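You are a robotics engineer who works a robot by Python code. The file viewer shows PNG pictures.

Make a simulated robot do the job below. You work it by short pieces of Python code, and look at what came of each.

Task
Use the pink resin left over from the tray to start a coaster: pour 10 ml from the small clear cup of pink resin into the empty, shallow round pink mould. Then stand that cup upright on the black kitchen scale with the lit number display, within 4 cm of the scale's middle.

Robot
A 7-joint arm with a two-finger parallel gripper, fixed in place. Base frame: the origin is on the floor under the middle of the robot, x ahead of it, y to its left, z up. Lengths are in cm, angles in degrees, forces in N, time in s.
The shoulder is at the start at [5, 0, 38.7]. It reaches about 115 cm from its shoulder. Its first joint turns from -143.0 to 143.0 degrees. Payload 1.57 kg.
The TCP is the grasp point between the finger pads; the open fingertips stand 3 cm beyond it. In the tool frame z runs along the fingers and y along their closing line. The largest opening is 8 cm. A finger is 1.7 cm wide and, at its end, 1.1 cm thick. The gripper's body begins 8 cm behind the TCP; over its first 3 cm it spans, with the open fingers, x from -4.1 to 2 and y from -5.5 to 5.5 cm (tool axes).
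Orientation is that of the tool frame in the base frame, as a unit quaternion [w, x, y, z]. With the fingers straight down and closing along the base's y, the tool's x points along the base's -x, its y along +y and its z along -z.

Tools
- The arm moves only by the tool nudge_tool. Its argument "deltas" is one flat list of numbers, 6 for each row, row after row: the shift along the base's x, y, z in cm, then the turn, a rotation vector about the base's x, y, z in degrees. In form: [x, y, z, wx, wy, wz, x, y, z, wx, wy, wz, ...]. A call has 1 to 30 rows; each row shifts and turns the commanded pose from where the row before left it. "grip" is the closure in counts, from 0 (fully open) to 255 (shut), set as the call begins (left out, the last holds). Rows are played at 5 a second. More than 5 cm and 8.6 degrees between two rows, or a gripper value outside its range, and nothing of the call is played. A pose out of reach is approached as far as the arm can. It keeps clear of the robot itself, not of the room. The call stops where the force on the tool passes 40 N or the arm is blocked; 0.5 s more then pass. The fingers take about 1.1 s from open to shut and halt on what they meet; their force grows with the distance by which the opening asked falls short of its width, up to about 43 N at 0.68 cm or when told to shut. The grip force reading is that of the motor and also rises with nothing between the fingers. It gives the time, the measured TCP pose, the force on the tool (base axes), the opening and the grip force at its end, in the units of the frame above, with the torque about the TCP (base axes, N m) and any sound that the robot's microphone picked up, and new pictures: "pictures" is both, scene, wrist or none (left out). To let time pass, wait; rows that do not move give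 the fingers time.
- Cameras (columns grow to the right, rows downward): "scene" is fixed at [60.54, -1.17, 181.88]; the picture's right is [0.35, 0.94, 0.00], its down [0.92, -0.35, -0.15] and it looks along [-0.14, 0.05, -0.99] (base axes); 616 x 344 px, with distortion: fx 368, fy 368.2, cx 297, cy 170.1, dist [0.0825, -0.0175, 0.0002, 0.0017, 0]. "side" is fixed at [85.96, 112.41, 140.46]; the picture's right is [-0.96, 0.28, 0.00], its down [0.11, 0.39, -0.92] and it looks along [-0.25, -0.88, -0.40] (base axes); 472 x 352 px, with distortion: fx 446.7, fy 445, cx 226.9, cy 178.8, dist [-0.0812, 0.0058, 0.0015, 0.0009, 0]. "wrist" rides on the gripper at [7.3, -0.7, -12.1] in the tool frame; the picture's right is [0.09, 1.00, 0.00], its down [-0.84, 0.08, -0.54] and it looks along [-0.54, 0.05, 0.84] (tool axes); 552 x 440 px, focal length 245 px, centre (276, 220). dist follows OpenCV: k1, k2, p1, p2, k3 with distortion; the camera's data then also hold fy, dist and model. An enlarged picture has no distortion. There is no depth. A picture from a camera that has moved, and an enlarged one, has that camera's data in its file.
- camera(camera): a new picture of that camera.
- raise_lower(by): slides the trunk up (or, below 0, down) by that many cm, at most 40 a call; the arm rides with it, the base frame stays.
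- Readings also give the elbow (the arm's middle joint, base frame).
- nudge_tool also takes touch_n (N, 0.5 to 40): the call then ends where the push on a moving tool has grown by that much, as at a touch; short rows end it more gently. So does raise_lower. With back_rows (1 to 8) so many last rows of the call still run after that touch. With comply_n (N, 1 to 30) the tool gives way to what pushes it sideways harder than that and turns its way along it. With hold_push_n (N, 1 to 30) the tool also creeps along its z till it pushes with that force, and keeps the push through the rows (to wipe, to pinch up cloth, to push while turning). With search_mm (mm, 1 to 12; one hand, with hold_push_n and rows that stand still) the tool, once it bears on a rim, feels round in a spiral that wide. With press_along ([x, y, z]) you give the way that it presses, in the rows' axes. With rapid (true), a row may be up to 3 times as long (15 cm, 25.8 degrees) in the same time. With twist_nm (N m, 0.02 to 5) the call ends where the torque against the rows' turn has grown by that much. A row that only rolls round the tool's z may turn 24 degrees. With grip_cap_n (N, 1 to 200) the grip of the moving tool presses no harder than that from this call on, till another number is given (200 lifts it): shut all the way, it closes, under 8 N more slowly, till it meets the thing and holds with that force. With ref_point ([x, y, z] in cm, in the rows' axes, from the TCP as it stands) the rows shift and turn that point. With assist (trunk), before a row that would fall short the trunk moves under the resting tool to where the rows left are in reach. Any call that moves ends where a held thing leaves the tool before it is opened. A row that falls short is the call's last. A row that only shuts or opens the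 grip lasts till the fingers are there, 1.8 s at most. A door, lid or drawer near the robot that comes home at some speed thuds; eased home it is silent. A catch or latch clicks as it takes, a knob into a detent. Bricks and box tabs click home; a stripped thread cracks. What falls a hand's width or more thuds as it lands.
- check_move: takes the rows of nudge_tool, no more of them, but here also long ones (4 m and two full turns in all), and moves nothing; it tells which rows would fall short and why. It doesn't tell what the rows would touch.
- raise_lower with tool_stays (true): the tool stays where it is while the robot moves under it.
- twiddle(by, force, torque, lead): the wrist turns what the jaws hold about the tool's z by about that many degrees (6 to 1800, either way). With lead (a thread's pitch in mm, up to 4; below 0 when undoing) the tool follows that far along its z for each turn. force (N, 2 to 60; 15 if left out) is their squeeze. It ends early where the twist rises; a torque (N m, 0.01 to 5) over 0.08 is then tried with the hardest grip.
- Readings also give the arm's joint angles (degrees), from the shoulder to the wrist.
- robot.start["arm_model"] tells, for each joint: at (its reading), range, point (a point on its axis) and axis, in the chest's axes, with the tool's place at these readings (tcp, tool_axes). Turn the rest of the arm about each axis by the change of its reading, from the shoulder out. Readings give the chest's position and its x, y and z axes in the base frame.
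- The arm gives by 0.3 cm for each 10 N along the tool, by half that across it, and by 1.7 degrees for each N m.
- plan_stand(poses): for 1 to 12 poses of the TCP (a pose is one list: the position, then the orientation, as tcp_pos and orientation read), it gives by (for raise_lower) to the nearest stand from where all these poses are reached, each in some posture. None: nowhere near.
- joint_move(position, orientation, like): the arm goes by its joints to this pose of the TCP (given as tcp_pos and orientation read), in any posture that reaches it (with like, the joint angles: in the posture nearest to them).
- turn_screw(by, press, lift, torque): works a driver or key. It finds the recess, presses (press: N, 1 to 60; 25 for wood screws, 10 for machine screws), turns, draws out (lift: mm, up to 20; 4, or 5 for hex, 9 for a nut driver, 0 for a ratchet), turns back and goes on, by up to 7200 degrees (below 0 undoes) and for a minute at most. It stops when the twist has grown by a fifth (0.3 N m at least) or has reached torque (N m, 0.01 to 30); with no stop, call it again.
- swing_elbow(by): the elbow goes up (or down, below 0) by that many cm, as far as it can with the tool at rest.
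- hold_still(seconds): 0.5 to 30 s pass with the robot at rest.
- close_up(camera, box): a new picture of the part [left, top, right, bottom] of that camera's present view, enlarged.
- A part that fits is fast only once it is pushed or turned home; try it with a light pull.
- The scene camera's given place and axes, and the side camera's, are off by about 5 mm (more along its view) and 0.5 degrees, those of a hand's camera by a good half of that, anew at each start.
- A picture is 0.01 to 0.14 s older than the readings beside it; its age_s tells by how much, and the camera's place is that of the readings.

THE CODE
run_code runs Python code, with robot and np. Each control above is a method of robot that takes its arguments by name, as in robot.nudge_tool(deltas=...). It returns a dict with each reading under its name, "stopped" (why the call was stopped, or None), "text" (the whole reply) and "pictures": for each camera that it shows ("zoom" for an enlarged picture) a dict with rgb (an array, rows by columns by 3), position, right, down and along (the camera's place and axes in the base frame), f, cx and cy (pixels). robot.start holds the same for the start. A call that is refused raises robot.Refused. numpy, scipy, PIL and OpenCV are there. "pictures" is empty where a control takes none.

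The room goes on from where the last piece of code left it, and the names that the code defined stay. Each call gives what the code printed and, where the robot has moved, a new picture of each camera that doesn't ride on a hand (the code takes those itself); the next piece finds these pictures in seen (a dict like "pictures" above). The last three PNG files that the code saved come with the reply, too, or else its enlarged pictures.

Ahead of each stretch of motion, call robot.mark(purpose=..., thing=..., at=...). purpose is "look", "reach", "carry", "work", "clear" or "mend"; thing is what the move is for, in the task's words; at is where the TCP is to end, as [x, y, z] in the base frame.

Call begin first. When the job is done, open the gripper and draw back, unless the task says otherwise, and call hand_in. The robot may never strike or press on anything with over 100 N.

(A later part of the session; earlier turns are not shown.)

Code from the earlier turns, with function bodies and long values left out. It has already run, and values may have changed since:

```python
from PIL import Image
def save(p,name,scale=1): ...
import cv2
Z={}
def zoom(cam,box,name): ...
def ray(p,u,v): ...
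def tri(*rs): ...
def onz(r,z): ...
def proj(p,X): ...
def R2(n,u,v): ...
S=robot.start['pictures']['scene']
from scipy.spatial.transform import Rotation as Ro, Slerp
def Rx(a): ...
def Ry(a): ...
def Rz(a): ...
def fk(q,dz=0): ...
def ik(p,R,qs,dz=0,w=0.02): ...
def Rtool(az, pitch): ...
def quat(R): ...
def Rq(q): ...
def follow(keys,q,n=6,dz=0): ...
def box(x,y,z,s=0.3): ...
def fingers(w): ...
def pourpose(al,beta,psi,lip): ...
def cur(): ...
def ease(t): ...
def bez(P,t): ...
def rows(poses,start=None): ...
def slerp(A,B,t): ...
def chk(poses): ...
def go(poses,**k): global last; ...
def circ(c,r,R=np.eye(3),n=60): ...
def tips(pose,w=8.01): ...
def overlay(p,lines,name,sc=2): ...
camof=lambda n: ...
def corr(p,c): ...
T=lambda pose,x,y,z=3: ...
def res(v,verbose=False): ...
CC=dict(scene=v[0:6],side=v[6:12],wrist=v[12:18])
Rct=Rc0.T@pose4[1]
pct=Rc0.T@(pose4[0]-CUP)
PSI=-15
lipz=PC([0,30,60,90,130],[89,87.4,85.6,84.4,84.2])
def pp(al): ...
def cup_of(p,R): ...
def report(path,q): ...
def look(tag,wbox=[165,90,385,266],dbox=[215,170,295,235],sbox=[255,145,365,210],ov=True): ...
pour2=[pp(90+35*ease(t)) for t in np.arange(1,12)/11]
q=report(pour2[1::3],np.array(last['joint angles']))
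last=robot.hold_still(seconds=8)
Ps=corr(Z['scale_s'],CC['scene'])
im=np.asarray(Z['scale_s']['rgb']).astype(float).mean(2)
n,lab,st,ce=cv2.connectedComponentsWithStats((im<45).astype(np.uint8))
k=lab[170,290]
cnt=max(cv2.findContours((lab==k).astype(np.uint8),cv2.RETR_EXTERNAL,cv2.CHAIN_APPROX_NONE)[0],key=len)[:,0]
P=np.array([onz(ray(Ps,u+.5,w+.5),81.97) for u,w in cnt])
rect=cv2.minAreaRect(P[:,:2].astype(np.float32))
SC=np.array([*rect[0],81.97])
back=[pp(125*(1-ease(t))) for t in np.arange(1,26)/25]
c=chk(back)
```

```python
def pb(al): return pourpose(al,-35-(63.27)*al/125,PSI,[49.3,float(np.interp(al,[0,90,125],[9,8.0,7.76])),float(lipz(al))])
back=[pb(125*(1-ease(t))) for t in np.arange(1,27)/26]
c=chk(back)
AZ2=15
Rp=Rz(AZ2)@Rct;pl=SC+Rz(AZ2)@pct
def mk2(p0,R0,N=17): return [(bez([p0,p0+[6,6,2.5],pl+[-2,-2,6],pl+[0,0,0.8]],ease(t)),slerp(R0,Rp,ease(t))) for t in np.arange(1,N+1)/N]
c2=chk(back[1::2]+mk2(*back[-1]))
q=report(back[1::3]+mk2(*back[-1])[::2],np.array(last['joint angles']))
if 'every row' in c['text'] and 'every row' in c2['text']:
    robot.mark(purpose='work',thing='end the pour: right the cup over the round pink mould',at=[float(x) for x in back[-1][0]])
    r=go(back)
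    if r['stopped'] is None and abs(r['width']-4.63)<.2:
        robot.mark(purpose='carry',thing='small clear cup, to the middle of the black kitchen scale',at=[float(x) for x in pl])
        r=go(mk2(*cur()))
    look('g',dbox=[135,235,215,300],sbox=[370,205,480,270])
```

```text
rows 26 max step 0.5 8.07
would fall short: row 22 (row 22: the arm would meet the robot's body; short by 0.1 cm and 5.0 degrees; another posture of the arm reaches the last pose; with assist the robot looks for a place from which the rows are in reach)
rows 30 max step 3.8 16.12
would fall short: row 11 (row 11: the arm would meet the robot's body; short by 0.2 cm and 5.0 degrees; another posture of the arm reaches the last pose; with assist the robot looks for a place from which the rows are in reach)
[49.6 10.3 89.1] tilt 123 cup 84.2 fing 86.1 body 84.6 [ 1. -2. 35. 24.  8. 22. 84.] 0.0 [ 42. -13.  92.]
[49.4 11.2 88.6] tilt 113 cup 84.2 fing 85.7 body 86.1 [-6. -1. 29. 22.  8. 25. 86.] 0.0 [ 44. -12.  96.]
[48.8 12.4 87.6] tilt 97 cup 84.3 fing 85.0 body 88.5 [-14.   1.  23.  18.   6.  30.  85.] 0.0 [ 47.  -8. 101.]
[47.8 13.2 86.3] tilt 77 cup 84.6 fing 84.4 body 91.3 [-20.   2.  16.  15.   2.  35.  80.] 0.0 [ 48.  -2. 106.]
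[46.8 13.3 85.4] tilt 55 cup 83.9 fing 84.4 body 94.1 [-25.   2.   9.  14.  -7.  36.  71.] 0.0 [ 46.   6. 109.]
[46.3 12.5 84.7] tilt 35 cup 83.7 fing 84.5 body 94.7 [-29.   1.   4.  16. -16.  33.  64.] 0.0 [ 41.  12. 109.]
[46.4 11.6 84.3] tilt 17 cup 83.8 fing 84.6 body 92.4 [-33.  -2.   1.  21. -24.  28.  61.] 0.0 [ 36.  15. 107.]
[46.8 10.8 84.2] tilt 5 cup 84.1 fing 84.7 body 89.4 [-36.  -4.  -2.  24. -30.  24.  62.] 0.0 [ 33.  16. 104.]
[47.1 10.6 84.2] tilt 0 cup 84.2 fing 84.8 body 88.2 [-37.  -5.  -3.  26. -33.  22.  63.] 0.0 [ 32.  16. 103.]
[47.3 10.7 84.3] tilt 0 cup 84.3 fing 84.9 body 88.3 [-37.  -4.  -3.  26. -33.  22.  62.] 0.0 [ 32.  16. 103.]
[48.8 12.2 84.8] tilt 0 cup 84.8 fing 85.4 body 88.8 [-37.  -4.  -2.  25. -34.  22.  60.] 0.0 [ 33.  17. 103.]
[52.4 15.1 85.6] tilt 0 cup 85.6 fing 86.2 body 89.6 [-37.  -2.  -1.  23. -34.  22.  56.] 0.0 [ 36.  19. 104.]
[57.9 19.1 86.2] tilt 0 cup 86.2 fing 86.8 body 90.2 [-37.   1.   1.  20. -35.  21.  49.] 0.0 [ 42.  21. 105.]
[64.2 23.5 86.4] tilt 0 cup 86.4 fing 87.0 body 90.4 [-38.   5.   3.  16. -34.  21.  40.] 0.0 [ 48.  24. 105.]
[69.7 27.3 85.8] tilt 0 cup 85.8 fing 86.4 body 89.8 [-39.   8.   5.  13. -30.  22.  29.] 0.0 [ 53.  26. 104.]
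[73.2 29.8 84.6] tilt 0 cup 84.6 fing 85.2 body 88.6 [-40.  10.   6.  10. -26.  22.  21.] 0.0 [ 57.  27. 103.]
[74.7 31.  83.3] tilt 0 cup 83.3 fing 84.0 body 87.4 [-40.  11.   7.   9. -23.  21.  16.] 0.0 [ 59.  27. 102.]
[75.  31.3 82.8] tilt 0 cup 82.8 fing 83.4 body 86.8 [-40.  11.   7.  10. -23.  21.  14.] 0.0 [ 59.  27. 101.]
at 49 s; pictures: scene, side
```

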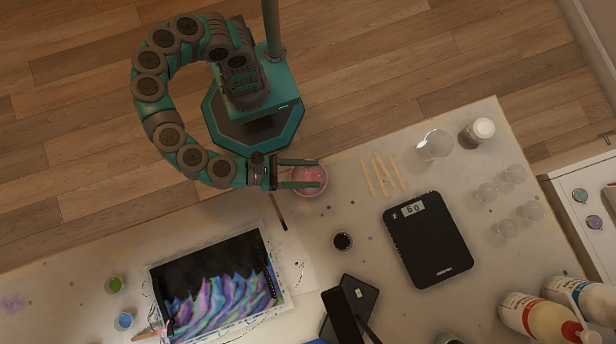

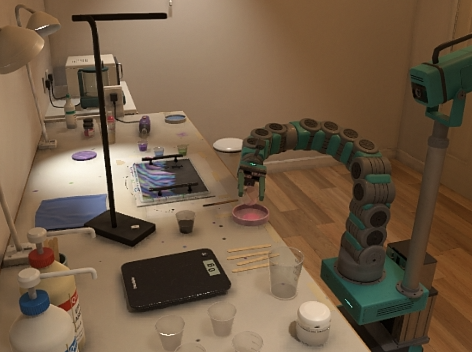

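```python
back=[pp(125*(1-ease(t))) for t in np.arange(1,26)/25]
c=chk(back);c2=chk(back[::2]+mk2(*back[-1]))
if 'every row' in c['text'] and 'every row' in c2['text']:
    robot.mark(purpose='work',thing='end the pour: right the cup over the round pink mould',at=[float(x) for x in back[-1][0]])
    r=go(back)
    path=mk2(*cur());c3=chk(path)
    if r['stopped'] is None and abs(r['width']-4.63)<.2 and 'every row' in c3['text']:
        robot.mark(purpose='carry',thing='small clear cup, to the middle of the black kitchen scale',at=[float(x) for x in pl])
        r=go(path)
    look('g',dbox=[135,235,215,300],sbox=[370,205,480,270])
```

```text
rows 25 max step 0.46 7.93
every row is in reach
rows 30 max step 3.84 15.81
would fall short: row 11, 12, 13, 14, 15, 16, 17, 18 (row 11: the arm would meet the robot's body; short by 0.4 cm and 8.0 degrees; another posture of the arm reaches the last pose; with assist the robot looks for a place from which the rows are in reach)
at 49 s; pictures: scene, side
```

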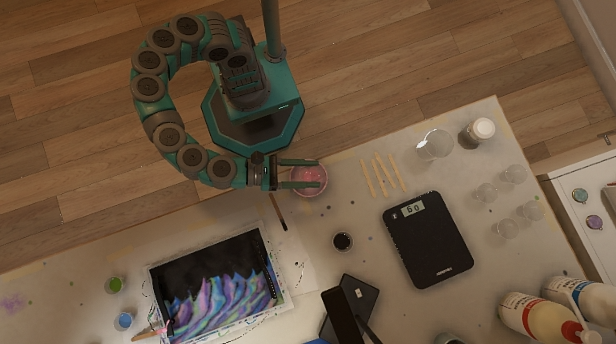

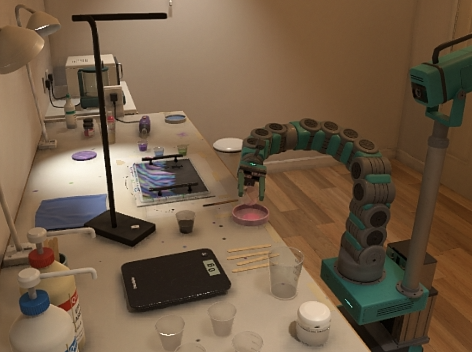

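```python
def mk3(p0,R0,N=21):
    pc0,Rc0_=cup_of(p0,R0)
    ax=np.cross([0,0,1],Rc0_[:,2]);ang=np.arcsin(np.linalg.norm(ax));ax/=np.linalg.norm(ax)
    Ru=Ro.from_rotvec(-ax*ang).as_matrix()@Rc0_;y0=np.degrees(np.arctan2(Ru[1,0],Ru[0,0]))
    out=[]
    for t in np.arange(1,N+1)/N:
        Rc=Ro.from_rotvec(ax*ang*(1-ease(min(1,t/0.55)))).as_matrix()@Rz(y0+(AZ2-y0)*ease(t))
        out.append((bez([p0,p0+[8,5,2],pl+[-2,-2,6],pl+[0,0,0.8]],ease(t)),Rc@Rct))
    return out
for ae in (30,40,50):
  for nb,nc in ((17,13),(9,21),(6,8)):
    b=[pp(ae+(125-ae)*(1-ease(t))) for t in np.arange(1,nb+1)/nb]
    print(ae,nb,nc);chk(b+mk3(*b[-1],nc))
b=[pp(35+90*(1-ease(t))) for t in np.arange(1,19)/18]
q=report(b[2::3]+mk3(*b[-1])[::2],np.array(last['joint angles']))
```

```text
30 17 13
rows 30 max step 4.68 8.97
every row is in reach
30 9 21
rows 30 max step 2.94 16.68
every row is in reach
30 6 8
rows 14 max step 7.61 24.18
every row is in reach
40 17 13
rows 30 max step 4.63 10.58
every row is in reach
40 9 21
rows 30 max step 2.9 14.93
every row is in reach
40 6 8
rows 14 max step 7.52 21.64
every row is in reach
50 17 13
rows 30 max step 4.59 12.3
every row is in reach
50 9 21
rows 30 max step 2.88 13.17
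every row is in reach
50 6 8
rows 14 max step 7.45 20.08
every row is in reach
[49.6 10.7 88.9] tilt 118 cup 84.2 fing 85.9 body 85.3 [-2. -2. 32. 23.  8. 23. 85.] 0.0 [ 43. -12.  94.]
[49.3 12.1 87.9] tilt 102 cup 84.3 fing 85.2 body 87.8 [-11.  -1.  24.  20.   6.  27.  88.] 0.0 [ 45.  -9. 100.]
[48.6 13.1 86.5] tilt 80 cup 84.6 fing 84.4 body 90.9 [-18.   1.  16.  16.   2.  32.  87.] 0.0 [ 46.  -3. 105.]
[47.9 13.3 85.5] tilt 58 cup 83.9 fing 84.4 body 93.7 [-23.   2.   9.  15.  -5.  34.  82.] 0.0 [ 46.   5. 109.]
[47.5 12.7 84.9] tilt 42 cup 83.7 fing 84.5 body 94.9 [-26.   2.   4.  15. -12.  35.  78.] 0.0 [ 44.  11. 109.]
[47.4 12.2 84.7] tilt 35 cup 83.7 fing 84.5 body 94.7 [-27.   2.   3.  16. -15.  34.  77.] 0.0 [ 42.  13. 109.]
[47.6 12.3 84.8] tilt 34 cup 83.8 fing 84.6 body 94.7 [-27.   2.   3.  16. -16.  34.  76.] 0.0 [ 42.  13. 109.]
[49.  12.9 85. ] tilt 29 cup 84.1 fing 84.8 body 94.5 [-28.   2.   1.  16. -18.  33.  75.] 0.0 [ 42.  15. 109.]
[51.7 14.1 85.4] tilt 21 cup 84.8 fing 85.4 body 93.8 [-30.   2.  -1.  16. -21.  31.  72.] 0.0 [ 42.  18. 108.]
[55.7 16.3 86. ] tilt 12 cup 85.6 fing 86.1 body 92.3 [-32.   3.  -2.  16. -26.  29.  67.] 0.0 [ 44.  22. 107.]
[60.4 19.3 86.4] tilt 4 cup 86.2 fing 86.8 body 91.1 [-33.   5.  -3.  15. -29.  27.  60.] 0.0 [ 46.  25. 106.]
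[65.2 22.8 86.4] tilt 0 cup 86.4 fing 87.1 body 90.5 [-33.   7.  -2.  14. -31.  25.  51.] 0.0 [ 49.  27. 105.]
[69.3 26.1 86. ] tilt 0 cup 86.0 fing 86.6 body 90.0 [-34.   9.  -0.  12. -28.  24.  41.] 0.0 [ 53.  28. 105.]
[72.3 28.7 85.2] tilt 0 cup 85.2 fing 85.8 body 89.2 [-35.  10.   2.  10. -25.  23.  31.] 0.0 [ 56.  28. 104.]
[74.1 30.3 84.1] tilt 0 cup 84.1 fing 84.7 body 88.1 [-35.  11.   3.  10. -22.  22.  22.] 0.0 [ 58.  28. 103.]
[74.8 31.1 83.2] tilt 0 cup 83.2 fing 83.8 body 87.2 [-36.  11.   4.  10. -19.  21.  16.] 0.0 [ 59.  27. 102.]
[75.  31.3 82.8] tilt 0 cup 82.8 fing 83.4 body 86.8 [-36.  11.   5.  10. -18.  21.  14.] 0.0 [ 59.  27. 101.]
at 49 s; pictures: scene, side
```

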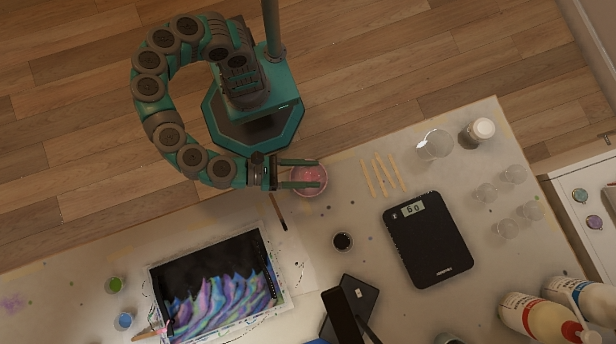

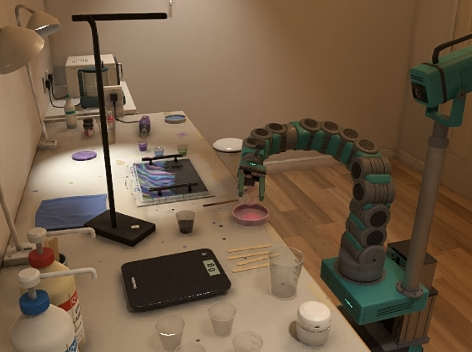

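```python
back=[pp(33+92*(1-ease(t))) for t in np.arange(1,19)/18]
c=chk(back)
if 'every row' in c['text']:
    robot.mark(purpose='work',thing='end the pour: right the cup over the round pink mould',at=[float(x) for x in back[-1][0]])
    r=go(back)
    path=mk3(*cur(),18);c3=chk(path)
    if r['stopped'] is None and abs(r['width']-4.63)<.2 and 'every row' in c3['text']:
        robot.mark(purpose='carry',thing='small clear cup, to the middle of the black kitchen scale',at=[float(x) for x in pl])
        r=go(path)
    look('g',dbox=[135,235,215,300],sbox=[370,205,480,270])
```

```text
rows 18 max step 0.51 8.08
every row is in reach
time: 53.4
tcp_pos: [47.42, 11.29, 88.03]
orientation: [0.134, 0.452, 0.882, 0.017]
wrist_force: [0.1, 1.2, -0.5]
wrist_torque: [0.02, 0.01, -0.01]
width: 4.63
grasp_force: 5.7
joint angles: [-10.3, 1.2, -5.6, 15.8, 3.1, 33.3, 67.5]
elbow: [17.41, 7.76, 109.7]
joints allow a turn about the tool's z of: [120.0, -260.0]
trunk travel left (down, up): [-20.7, 0.3]
chest position: [0.04, 0.12, 57.18]
chest axes: [[1.0, 0.0, -0.0006], [0.0, 1.0, -0.0015], [0.0006, 0.0015, 1.0]]
rows 18 max step 3.39 6.82
every row is in reach
time: 58.2
tcp_pos: [73.77, 30.83, 86.03]
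orientation: [0.381, -0.124, 0.915, 0.05]
wrist_force: [-0.7, 0.1, -1.4]
wrist_torque: [0.0, -0.01, 0.04]
width: 4.63
grasp_force: 5.9
joint angles: [-17.9, 11.2, -5.4, 9.8, 0.2, 20.6, 12.3]
elbow: [34.45, 15.53, 101.01]
joints allow a turn about the tool's z of: [160.0, -180.0]
trunk travel left (down, up): [-20.7, 0.3]
chest position: [0.05, 0.07, 57.14]
chest axes: [[1.0, 0.0, -0.0019], [0.0, 1.0, -0.0022], [0.0019, 0.0022, 1.0]]
cup [74.91 31.17 82.69] tilt 0.1
at 59 s; pictures: scene, side, wg.png, g_d.png, g_s.png
```

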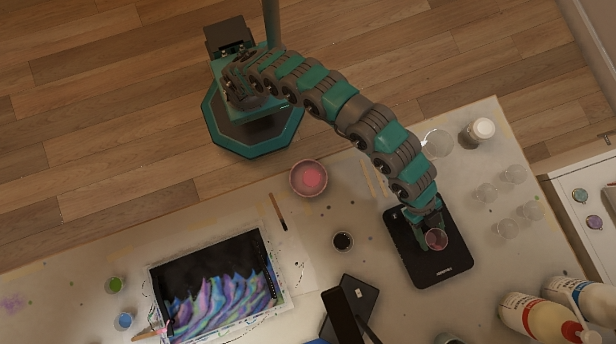

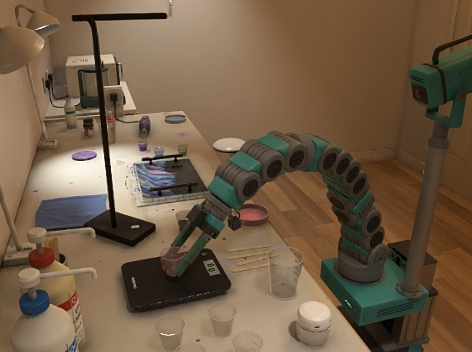

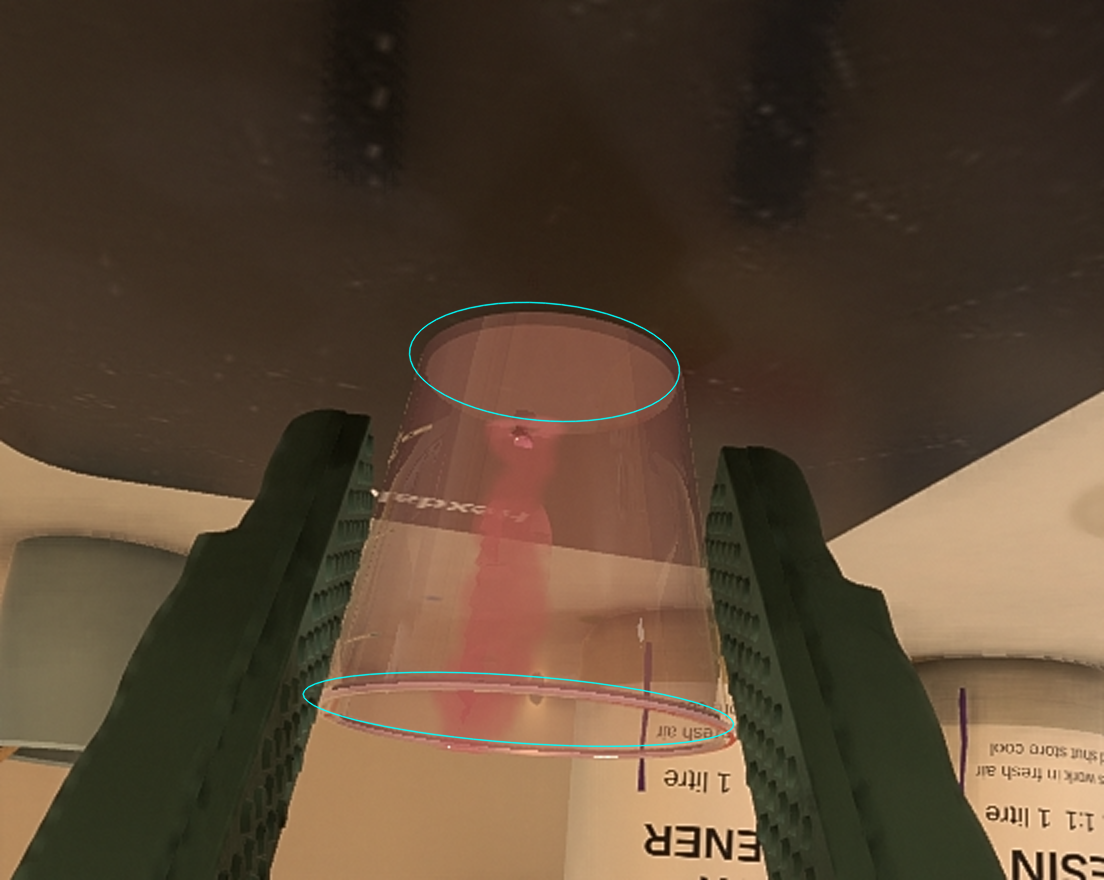

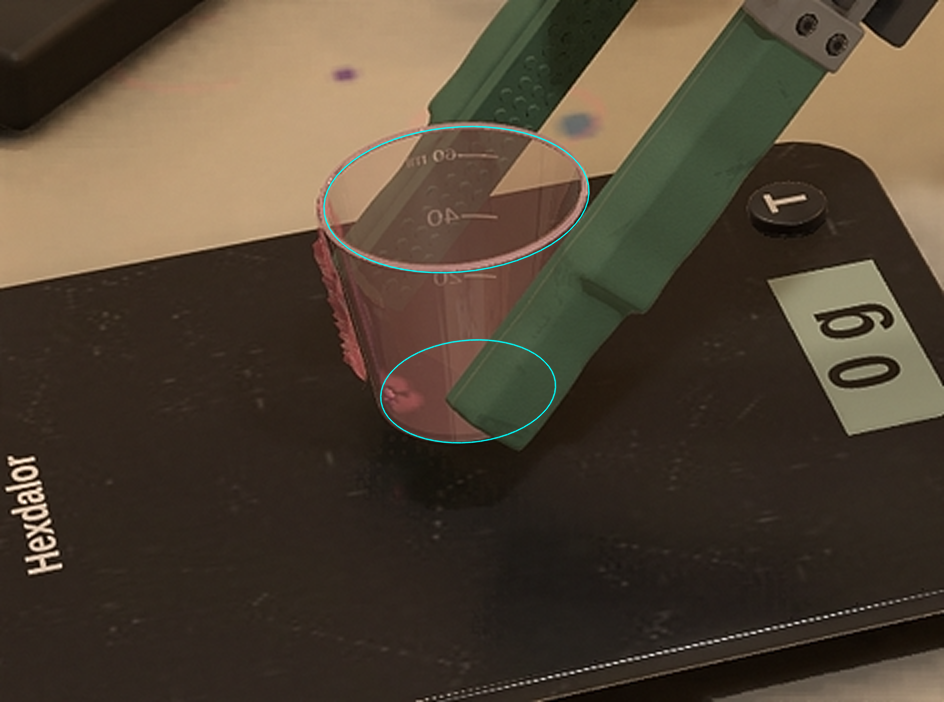

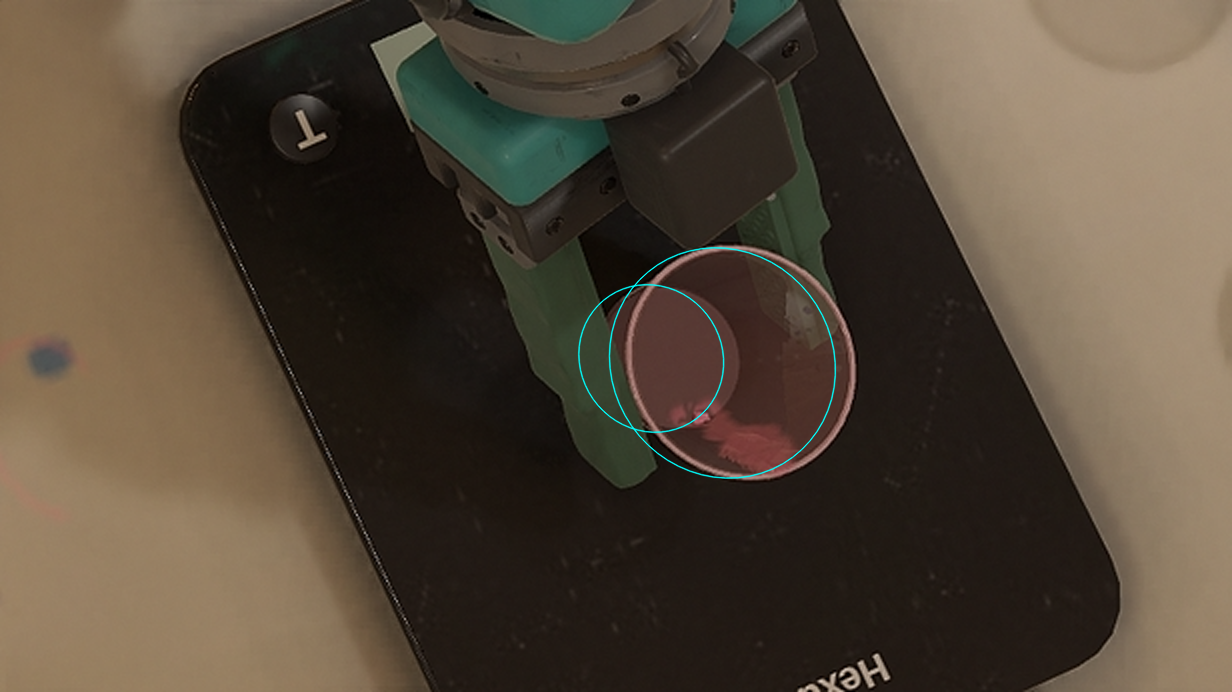

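```python
d=[]
for s in (.25,.25,.15,.1,.1,.1,.1,.1): d+=[0,0,-s,0,0,0]
last=robot.nudge_tool(deltas=d,touch_n=2);print(last['text'])
look('h',dbox=[135,235,225,300],sbox=[370,205,480,270])
```

```text
time: 61.3
tcp_pos: [73.79, 30.75, 85.04]
orientation: [0.381, -0.123, 0.915, 0.05]
wrist_force: [1.1, 0.5, 1.4]
wrist_torque: [-0.01, -0.01, -0.01]
width: 4.63
grasp_force: 6.0
joint angles: [-18.0, 11.0, -5.5, 10.6, 0.4, 19.8, 12.5]
elbow: [34.3, 15.6, 101.14]
joints allow a turn about the tool's z of: [160.0, -180.0]
trunk travel left (down, up): [-20.7, 0.3]
chest position: [0.04, 0.06, 57.14]
chest axes: [[1.0, 0.0, -0.0018], [0.0, 1.0, -0.0022], [0.0018, 0.0022, 1.0]]
stopped in row 8: the force on the tool changed by as much as was asked; the commanded pose now lies on the row's line, as far along as the tool got
cup [74.93 31.09 81.7 ] tilt 0.1
at 62 s; pictures: scene, side, wh.png, h_d.png, h_s.png
```

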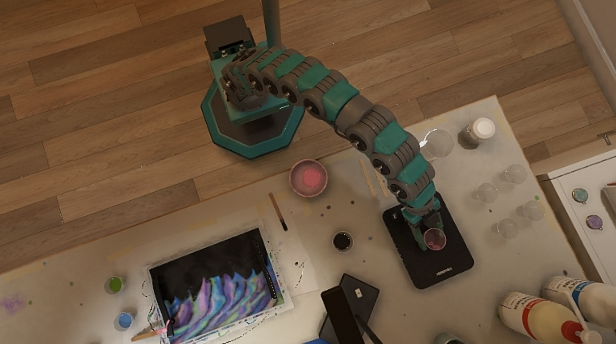

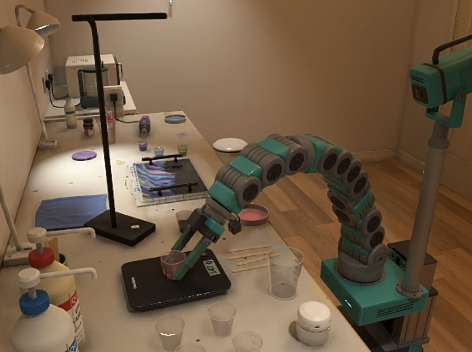

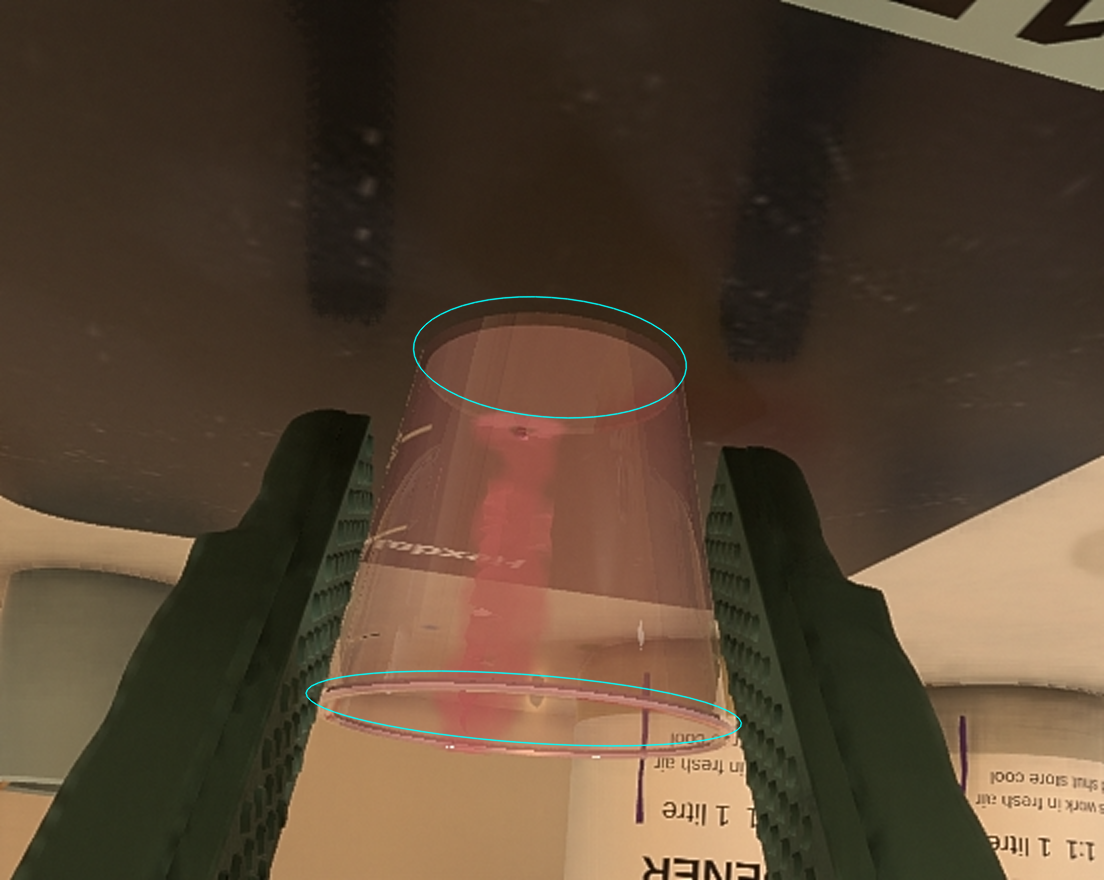

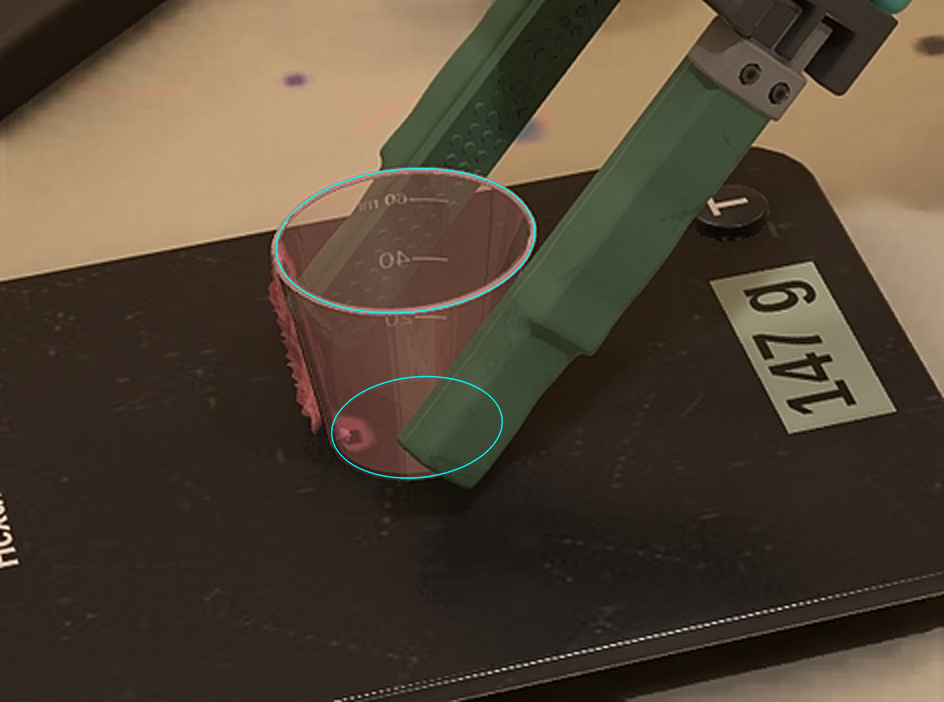

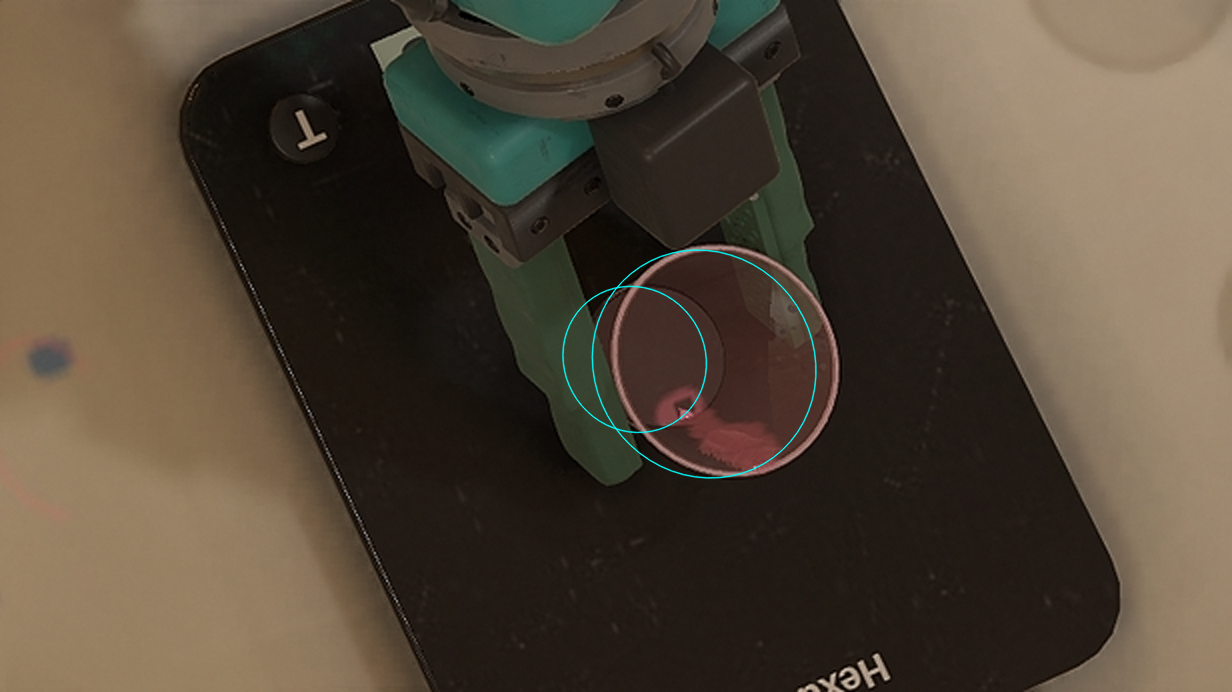

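```python
p0,R0=cur();pe=p0-14*R0[:,2]
robot.mark(purpose='clear',thing='small clear cup on the black kitchen scale',at=[float(x) for x in pe])
N=9
path=[(p0+(pe-p0)*ease(t),R0) for t in np.arange(1,N+1)/N]
c=chk(path)
last=robot.nudge_tool(deltas=[0]*6,grip=0);print(last['text'])
if last['width']>7.5 and 'every row' in c['text']:
    r=go(path)
zoom('side',[110,225,240,325],'end_d');zoom('scene',[270,150,500,295],'end_s');zoom('side',[220,190,290,242],'endm_d')
```

```text
rows 9 max step 2.32 0.0
every row is in reach
time: 62.7
tcp_pos: [73.78, 30.77, 85.04]
orientation: [0.381, -0.124, 0.915, 0.05]
wrist_force: [0.2, 0.1, 0.3]
mean force: [-0.23, -0.09, 0.82]
wrist_torque: [0.0, -0.02, 0.02]
width: 8.0
grasp_force: 0.0
joint angles: [-18.0, 11.0, -5.6, 10.6, 0.4, 19.8, 12.5]
elbow: [34.3, 15.6, 101.14]
joints allow a turn about the tool's z of: [160.0, -180.0]
trunk travel left (down, up): [-20.7, 0.3]
chest position: [0.05, 0.07, 57.14]
chest axes: [[1.0, 0.0, -0.0019], [0.0, 1.0, -0.0023], [0.0019, 0.0023, 1.0]]
time: 65.0
tcp_pos: [64.23, 28.27, 95.04]
orientation: [0.381, -0.124, 0.915, 0.05]
wrist_force: [0.6, 0.7, 0.3]
wrist_torque: [-0.01, -0.01, -0.02]
width: 8.0
grasp_force: 0.0
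joint angles: [-19.3, 6.6, -5.3, 11.2, 1.8, 23.5, 11.7]
elbow: [25.69, 13.26, 106.91]
joints allow a turn about the tool's z of: [160.0, -190.0]
trunk travel left (down, up): [-20.7, 0.3]
chest position: [0.02, 0.06, 57.14]
chest axes: [[1.0, 0.0, -0.0013], [0.0, 1.0, -0.0021], [0.0013, 0.0021, 1.0]]
end_d (351, 472, 3) {'position': array([ 85.96, 112.41, 140.46]), 'right': array([-0.9607,  0.2777,  0.    ]), 'down': array([ 0.1119,  0.3871, -0.9152]), 'along': array([-0.2542, -0.8792, -0.4029]), 'f': 1532.0, 'cx': 416.8, 'cy': -159.3, 'age_s': 0.057}
end_s (346, 616, 3) {'position': array([ 60.54,  -1.17, 181.88]), 'right': array([0.3525, 0.9358, 0.    ]), 'down': array([ 0.9245, -0.3482, -0.1549]), 'along': array([-0.1449,  0.0546, -0.9879]), 'f': 887.3, 'cx': 101.8, 'cy': 48.2, 'age_s': 0.1}
endm_d (351, 472, 3) {'position': array([ 85.96, 112.41, 140.46]), 'right': array([-0.9607,  0.2777,  0.    ]), 'down': array([ 0.1119,  0.3871, -0.9152]), 'along': array([-0.2542, -0.8792, -0.4029]), 'f': 2995.6, 'cx': 47.2, 'cy': -75.4, 'age_s': 0.057}
at 65 s; pictures: scene, side, end_d.png, end_s.png, endm_d.png
```

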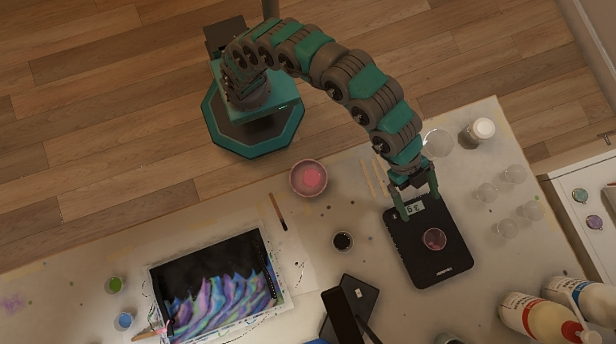

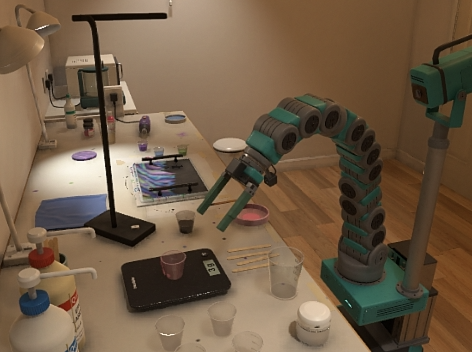

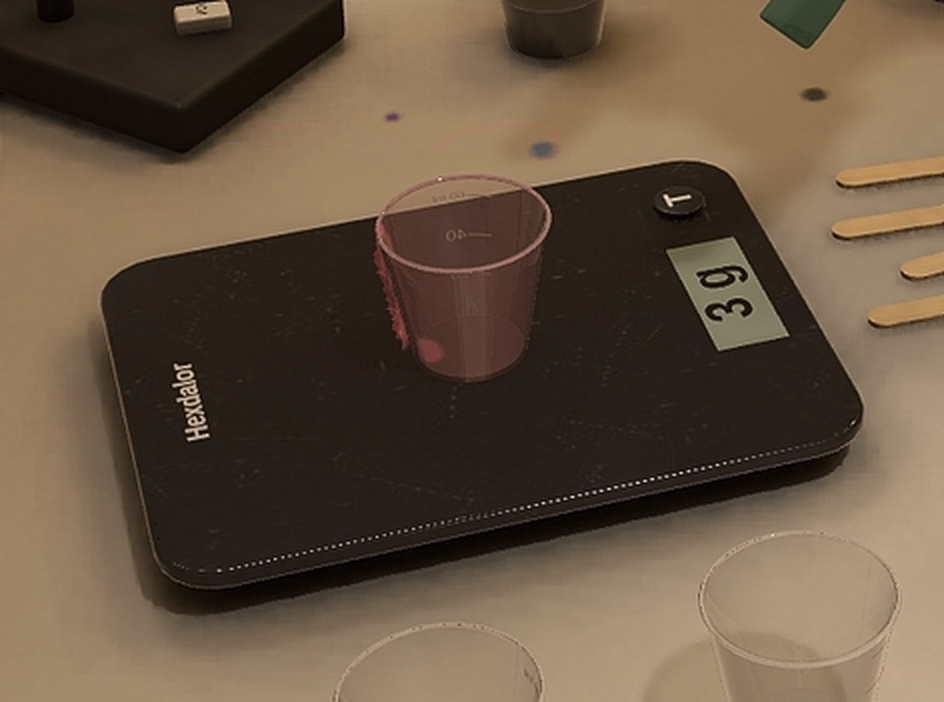

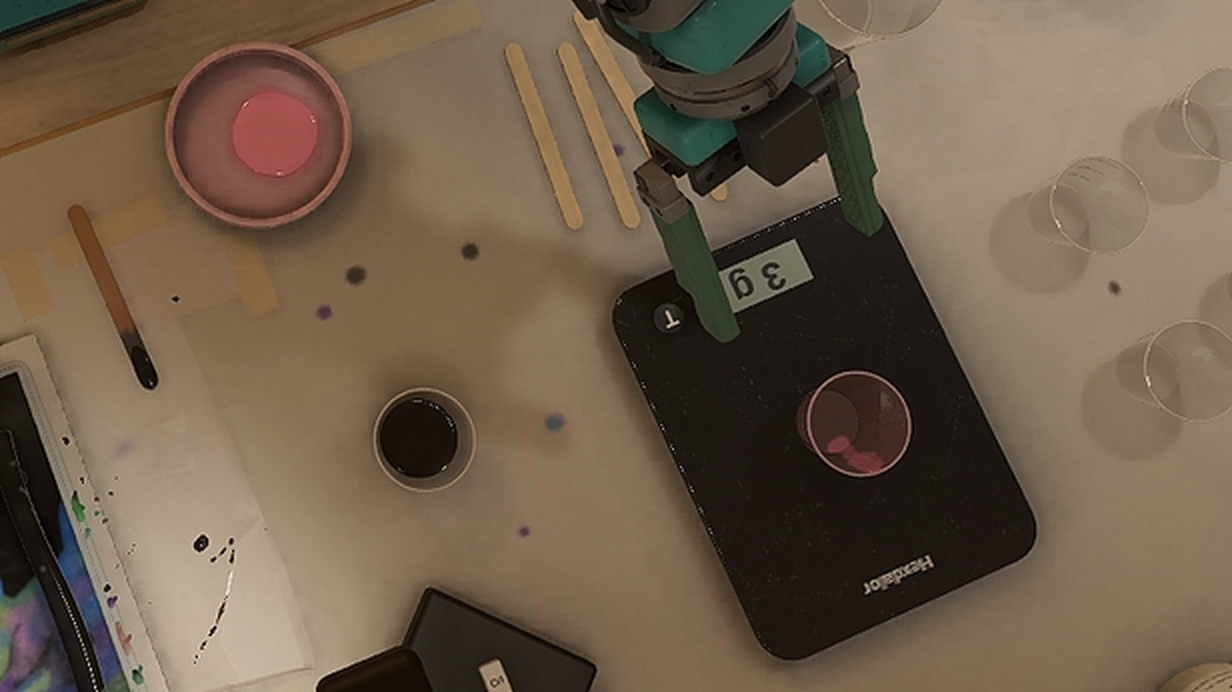

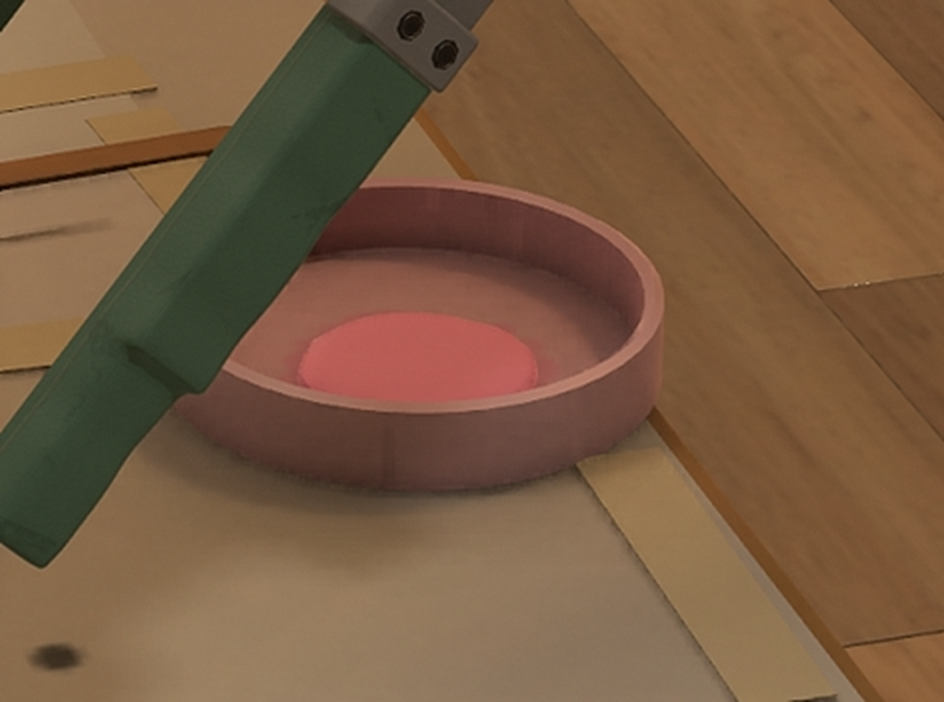

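```python
X,e=tri(ray(corr(Z['end_s'],CC['scene']),860/2,424/2),ray(corr(Z['end_d'],CC['side']),464/2,223/2))
print(X,e,np.linalg.norm(X[:2]-SC[:2]))
A=np.asarray(S['rgb']).astype(np.uint8);B=np.asarray(robot.camera(camera='scene')['pictures']['scene']['rgb']).astype(np.uint8)
Image.fromarray(np.vstack([A[80:],B[80:]])).resize((1232,1056),Image.LANCZOS).save('cmp.png')
save(robot.camera(camera='wrist')['pictures']['wrist'],'wend.png',2)
```

```text
[75.04 31.56 86.71] [0.02 0.02] 0.29326053277190317
at 65 s; pictures: cmp.png, wend.png
```

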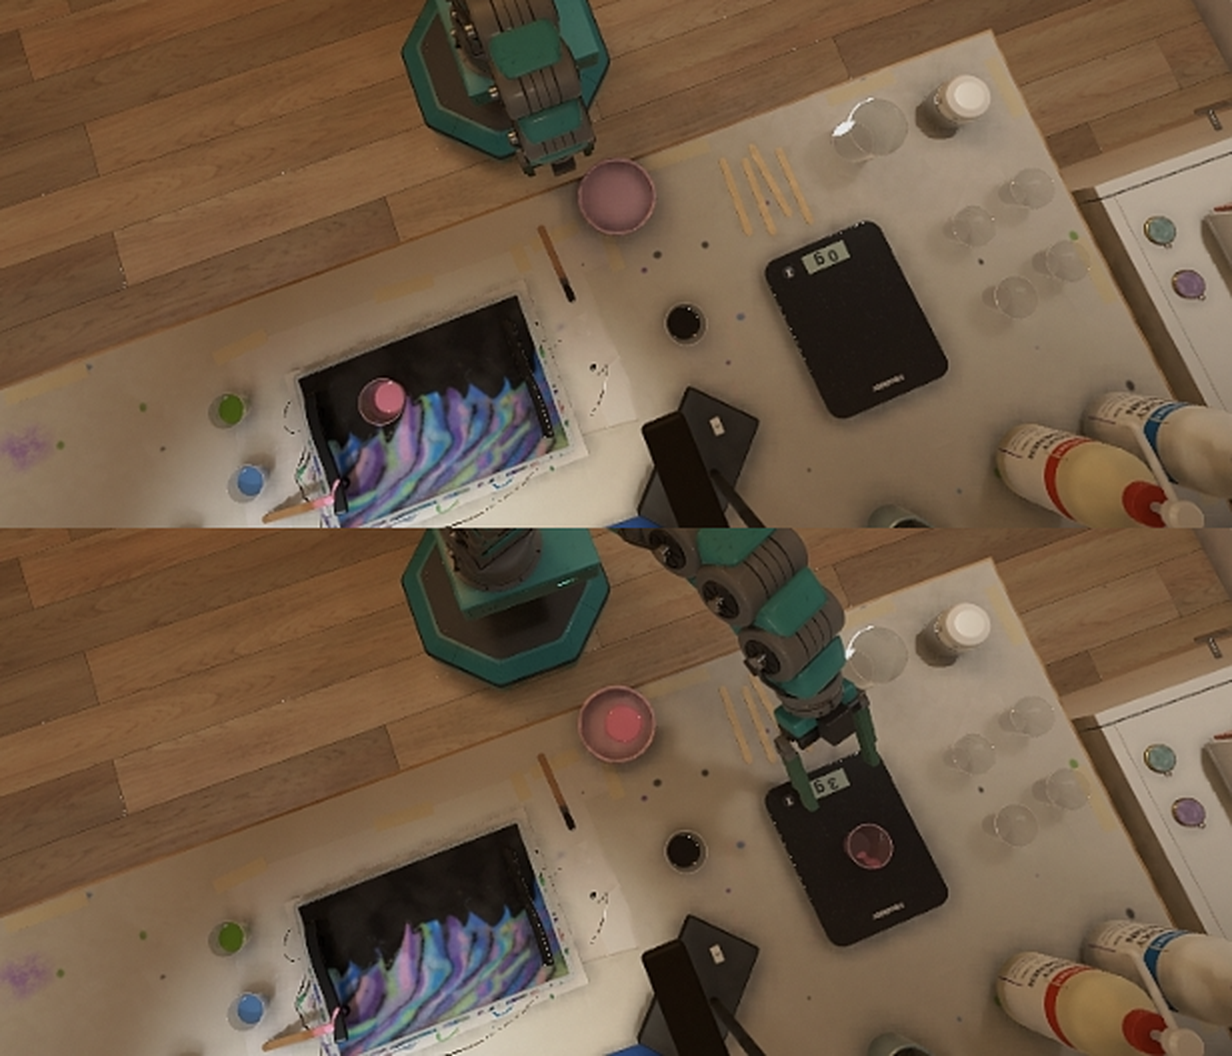

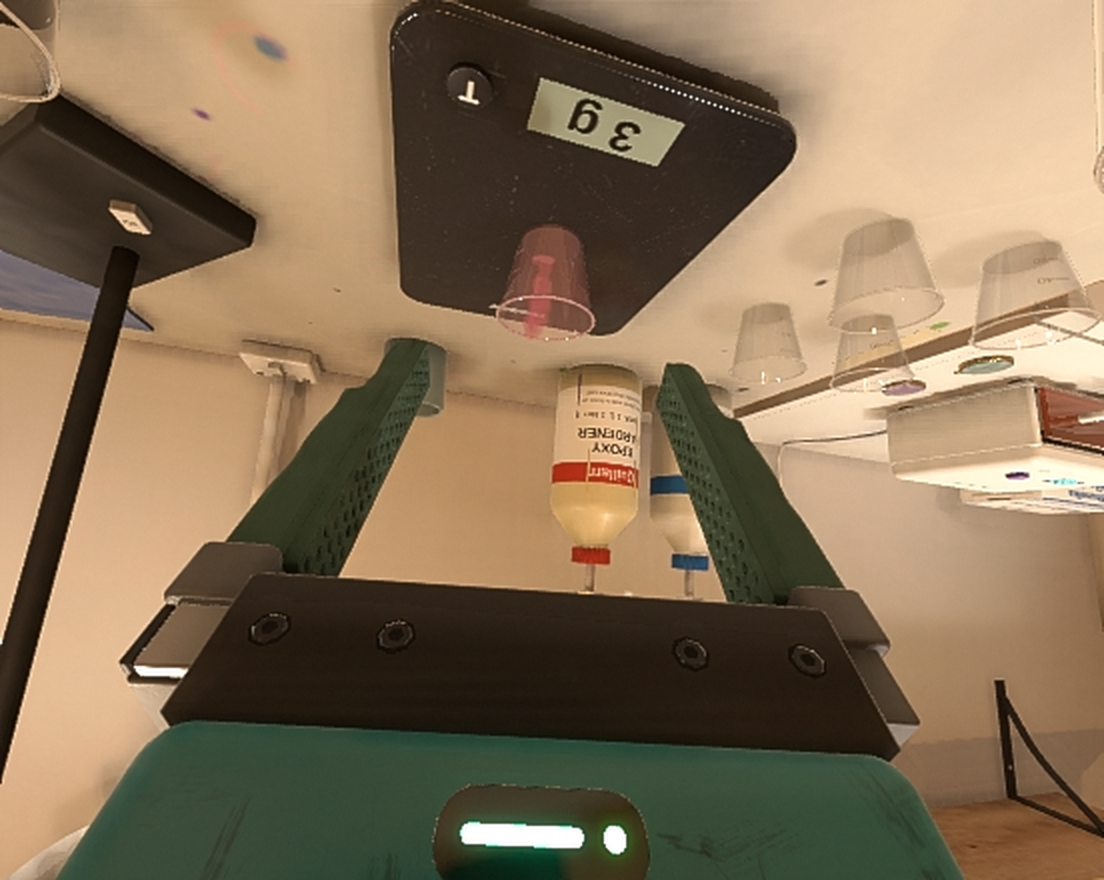

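Request:
hand_in()

```text
Handed in.
```

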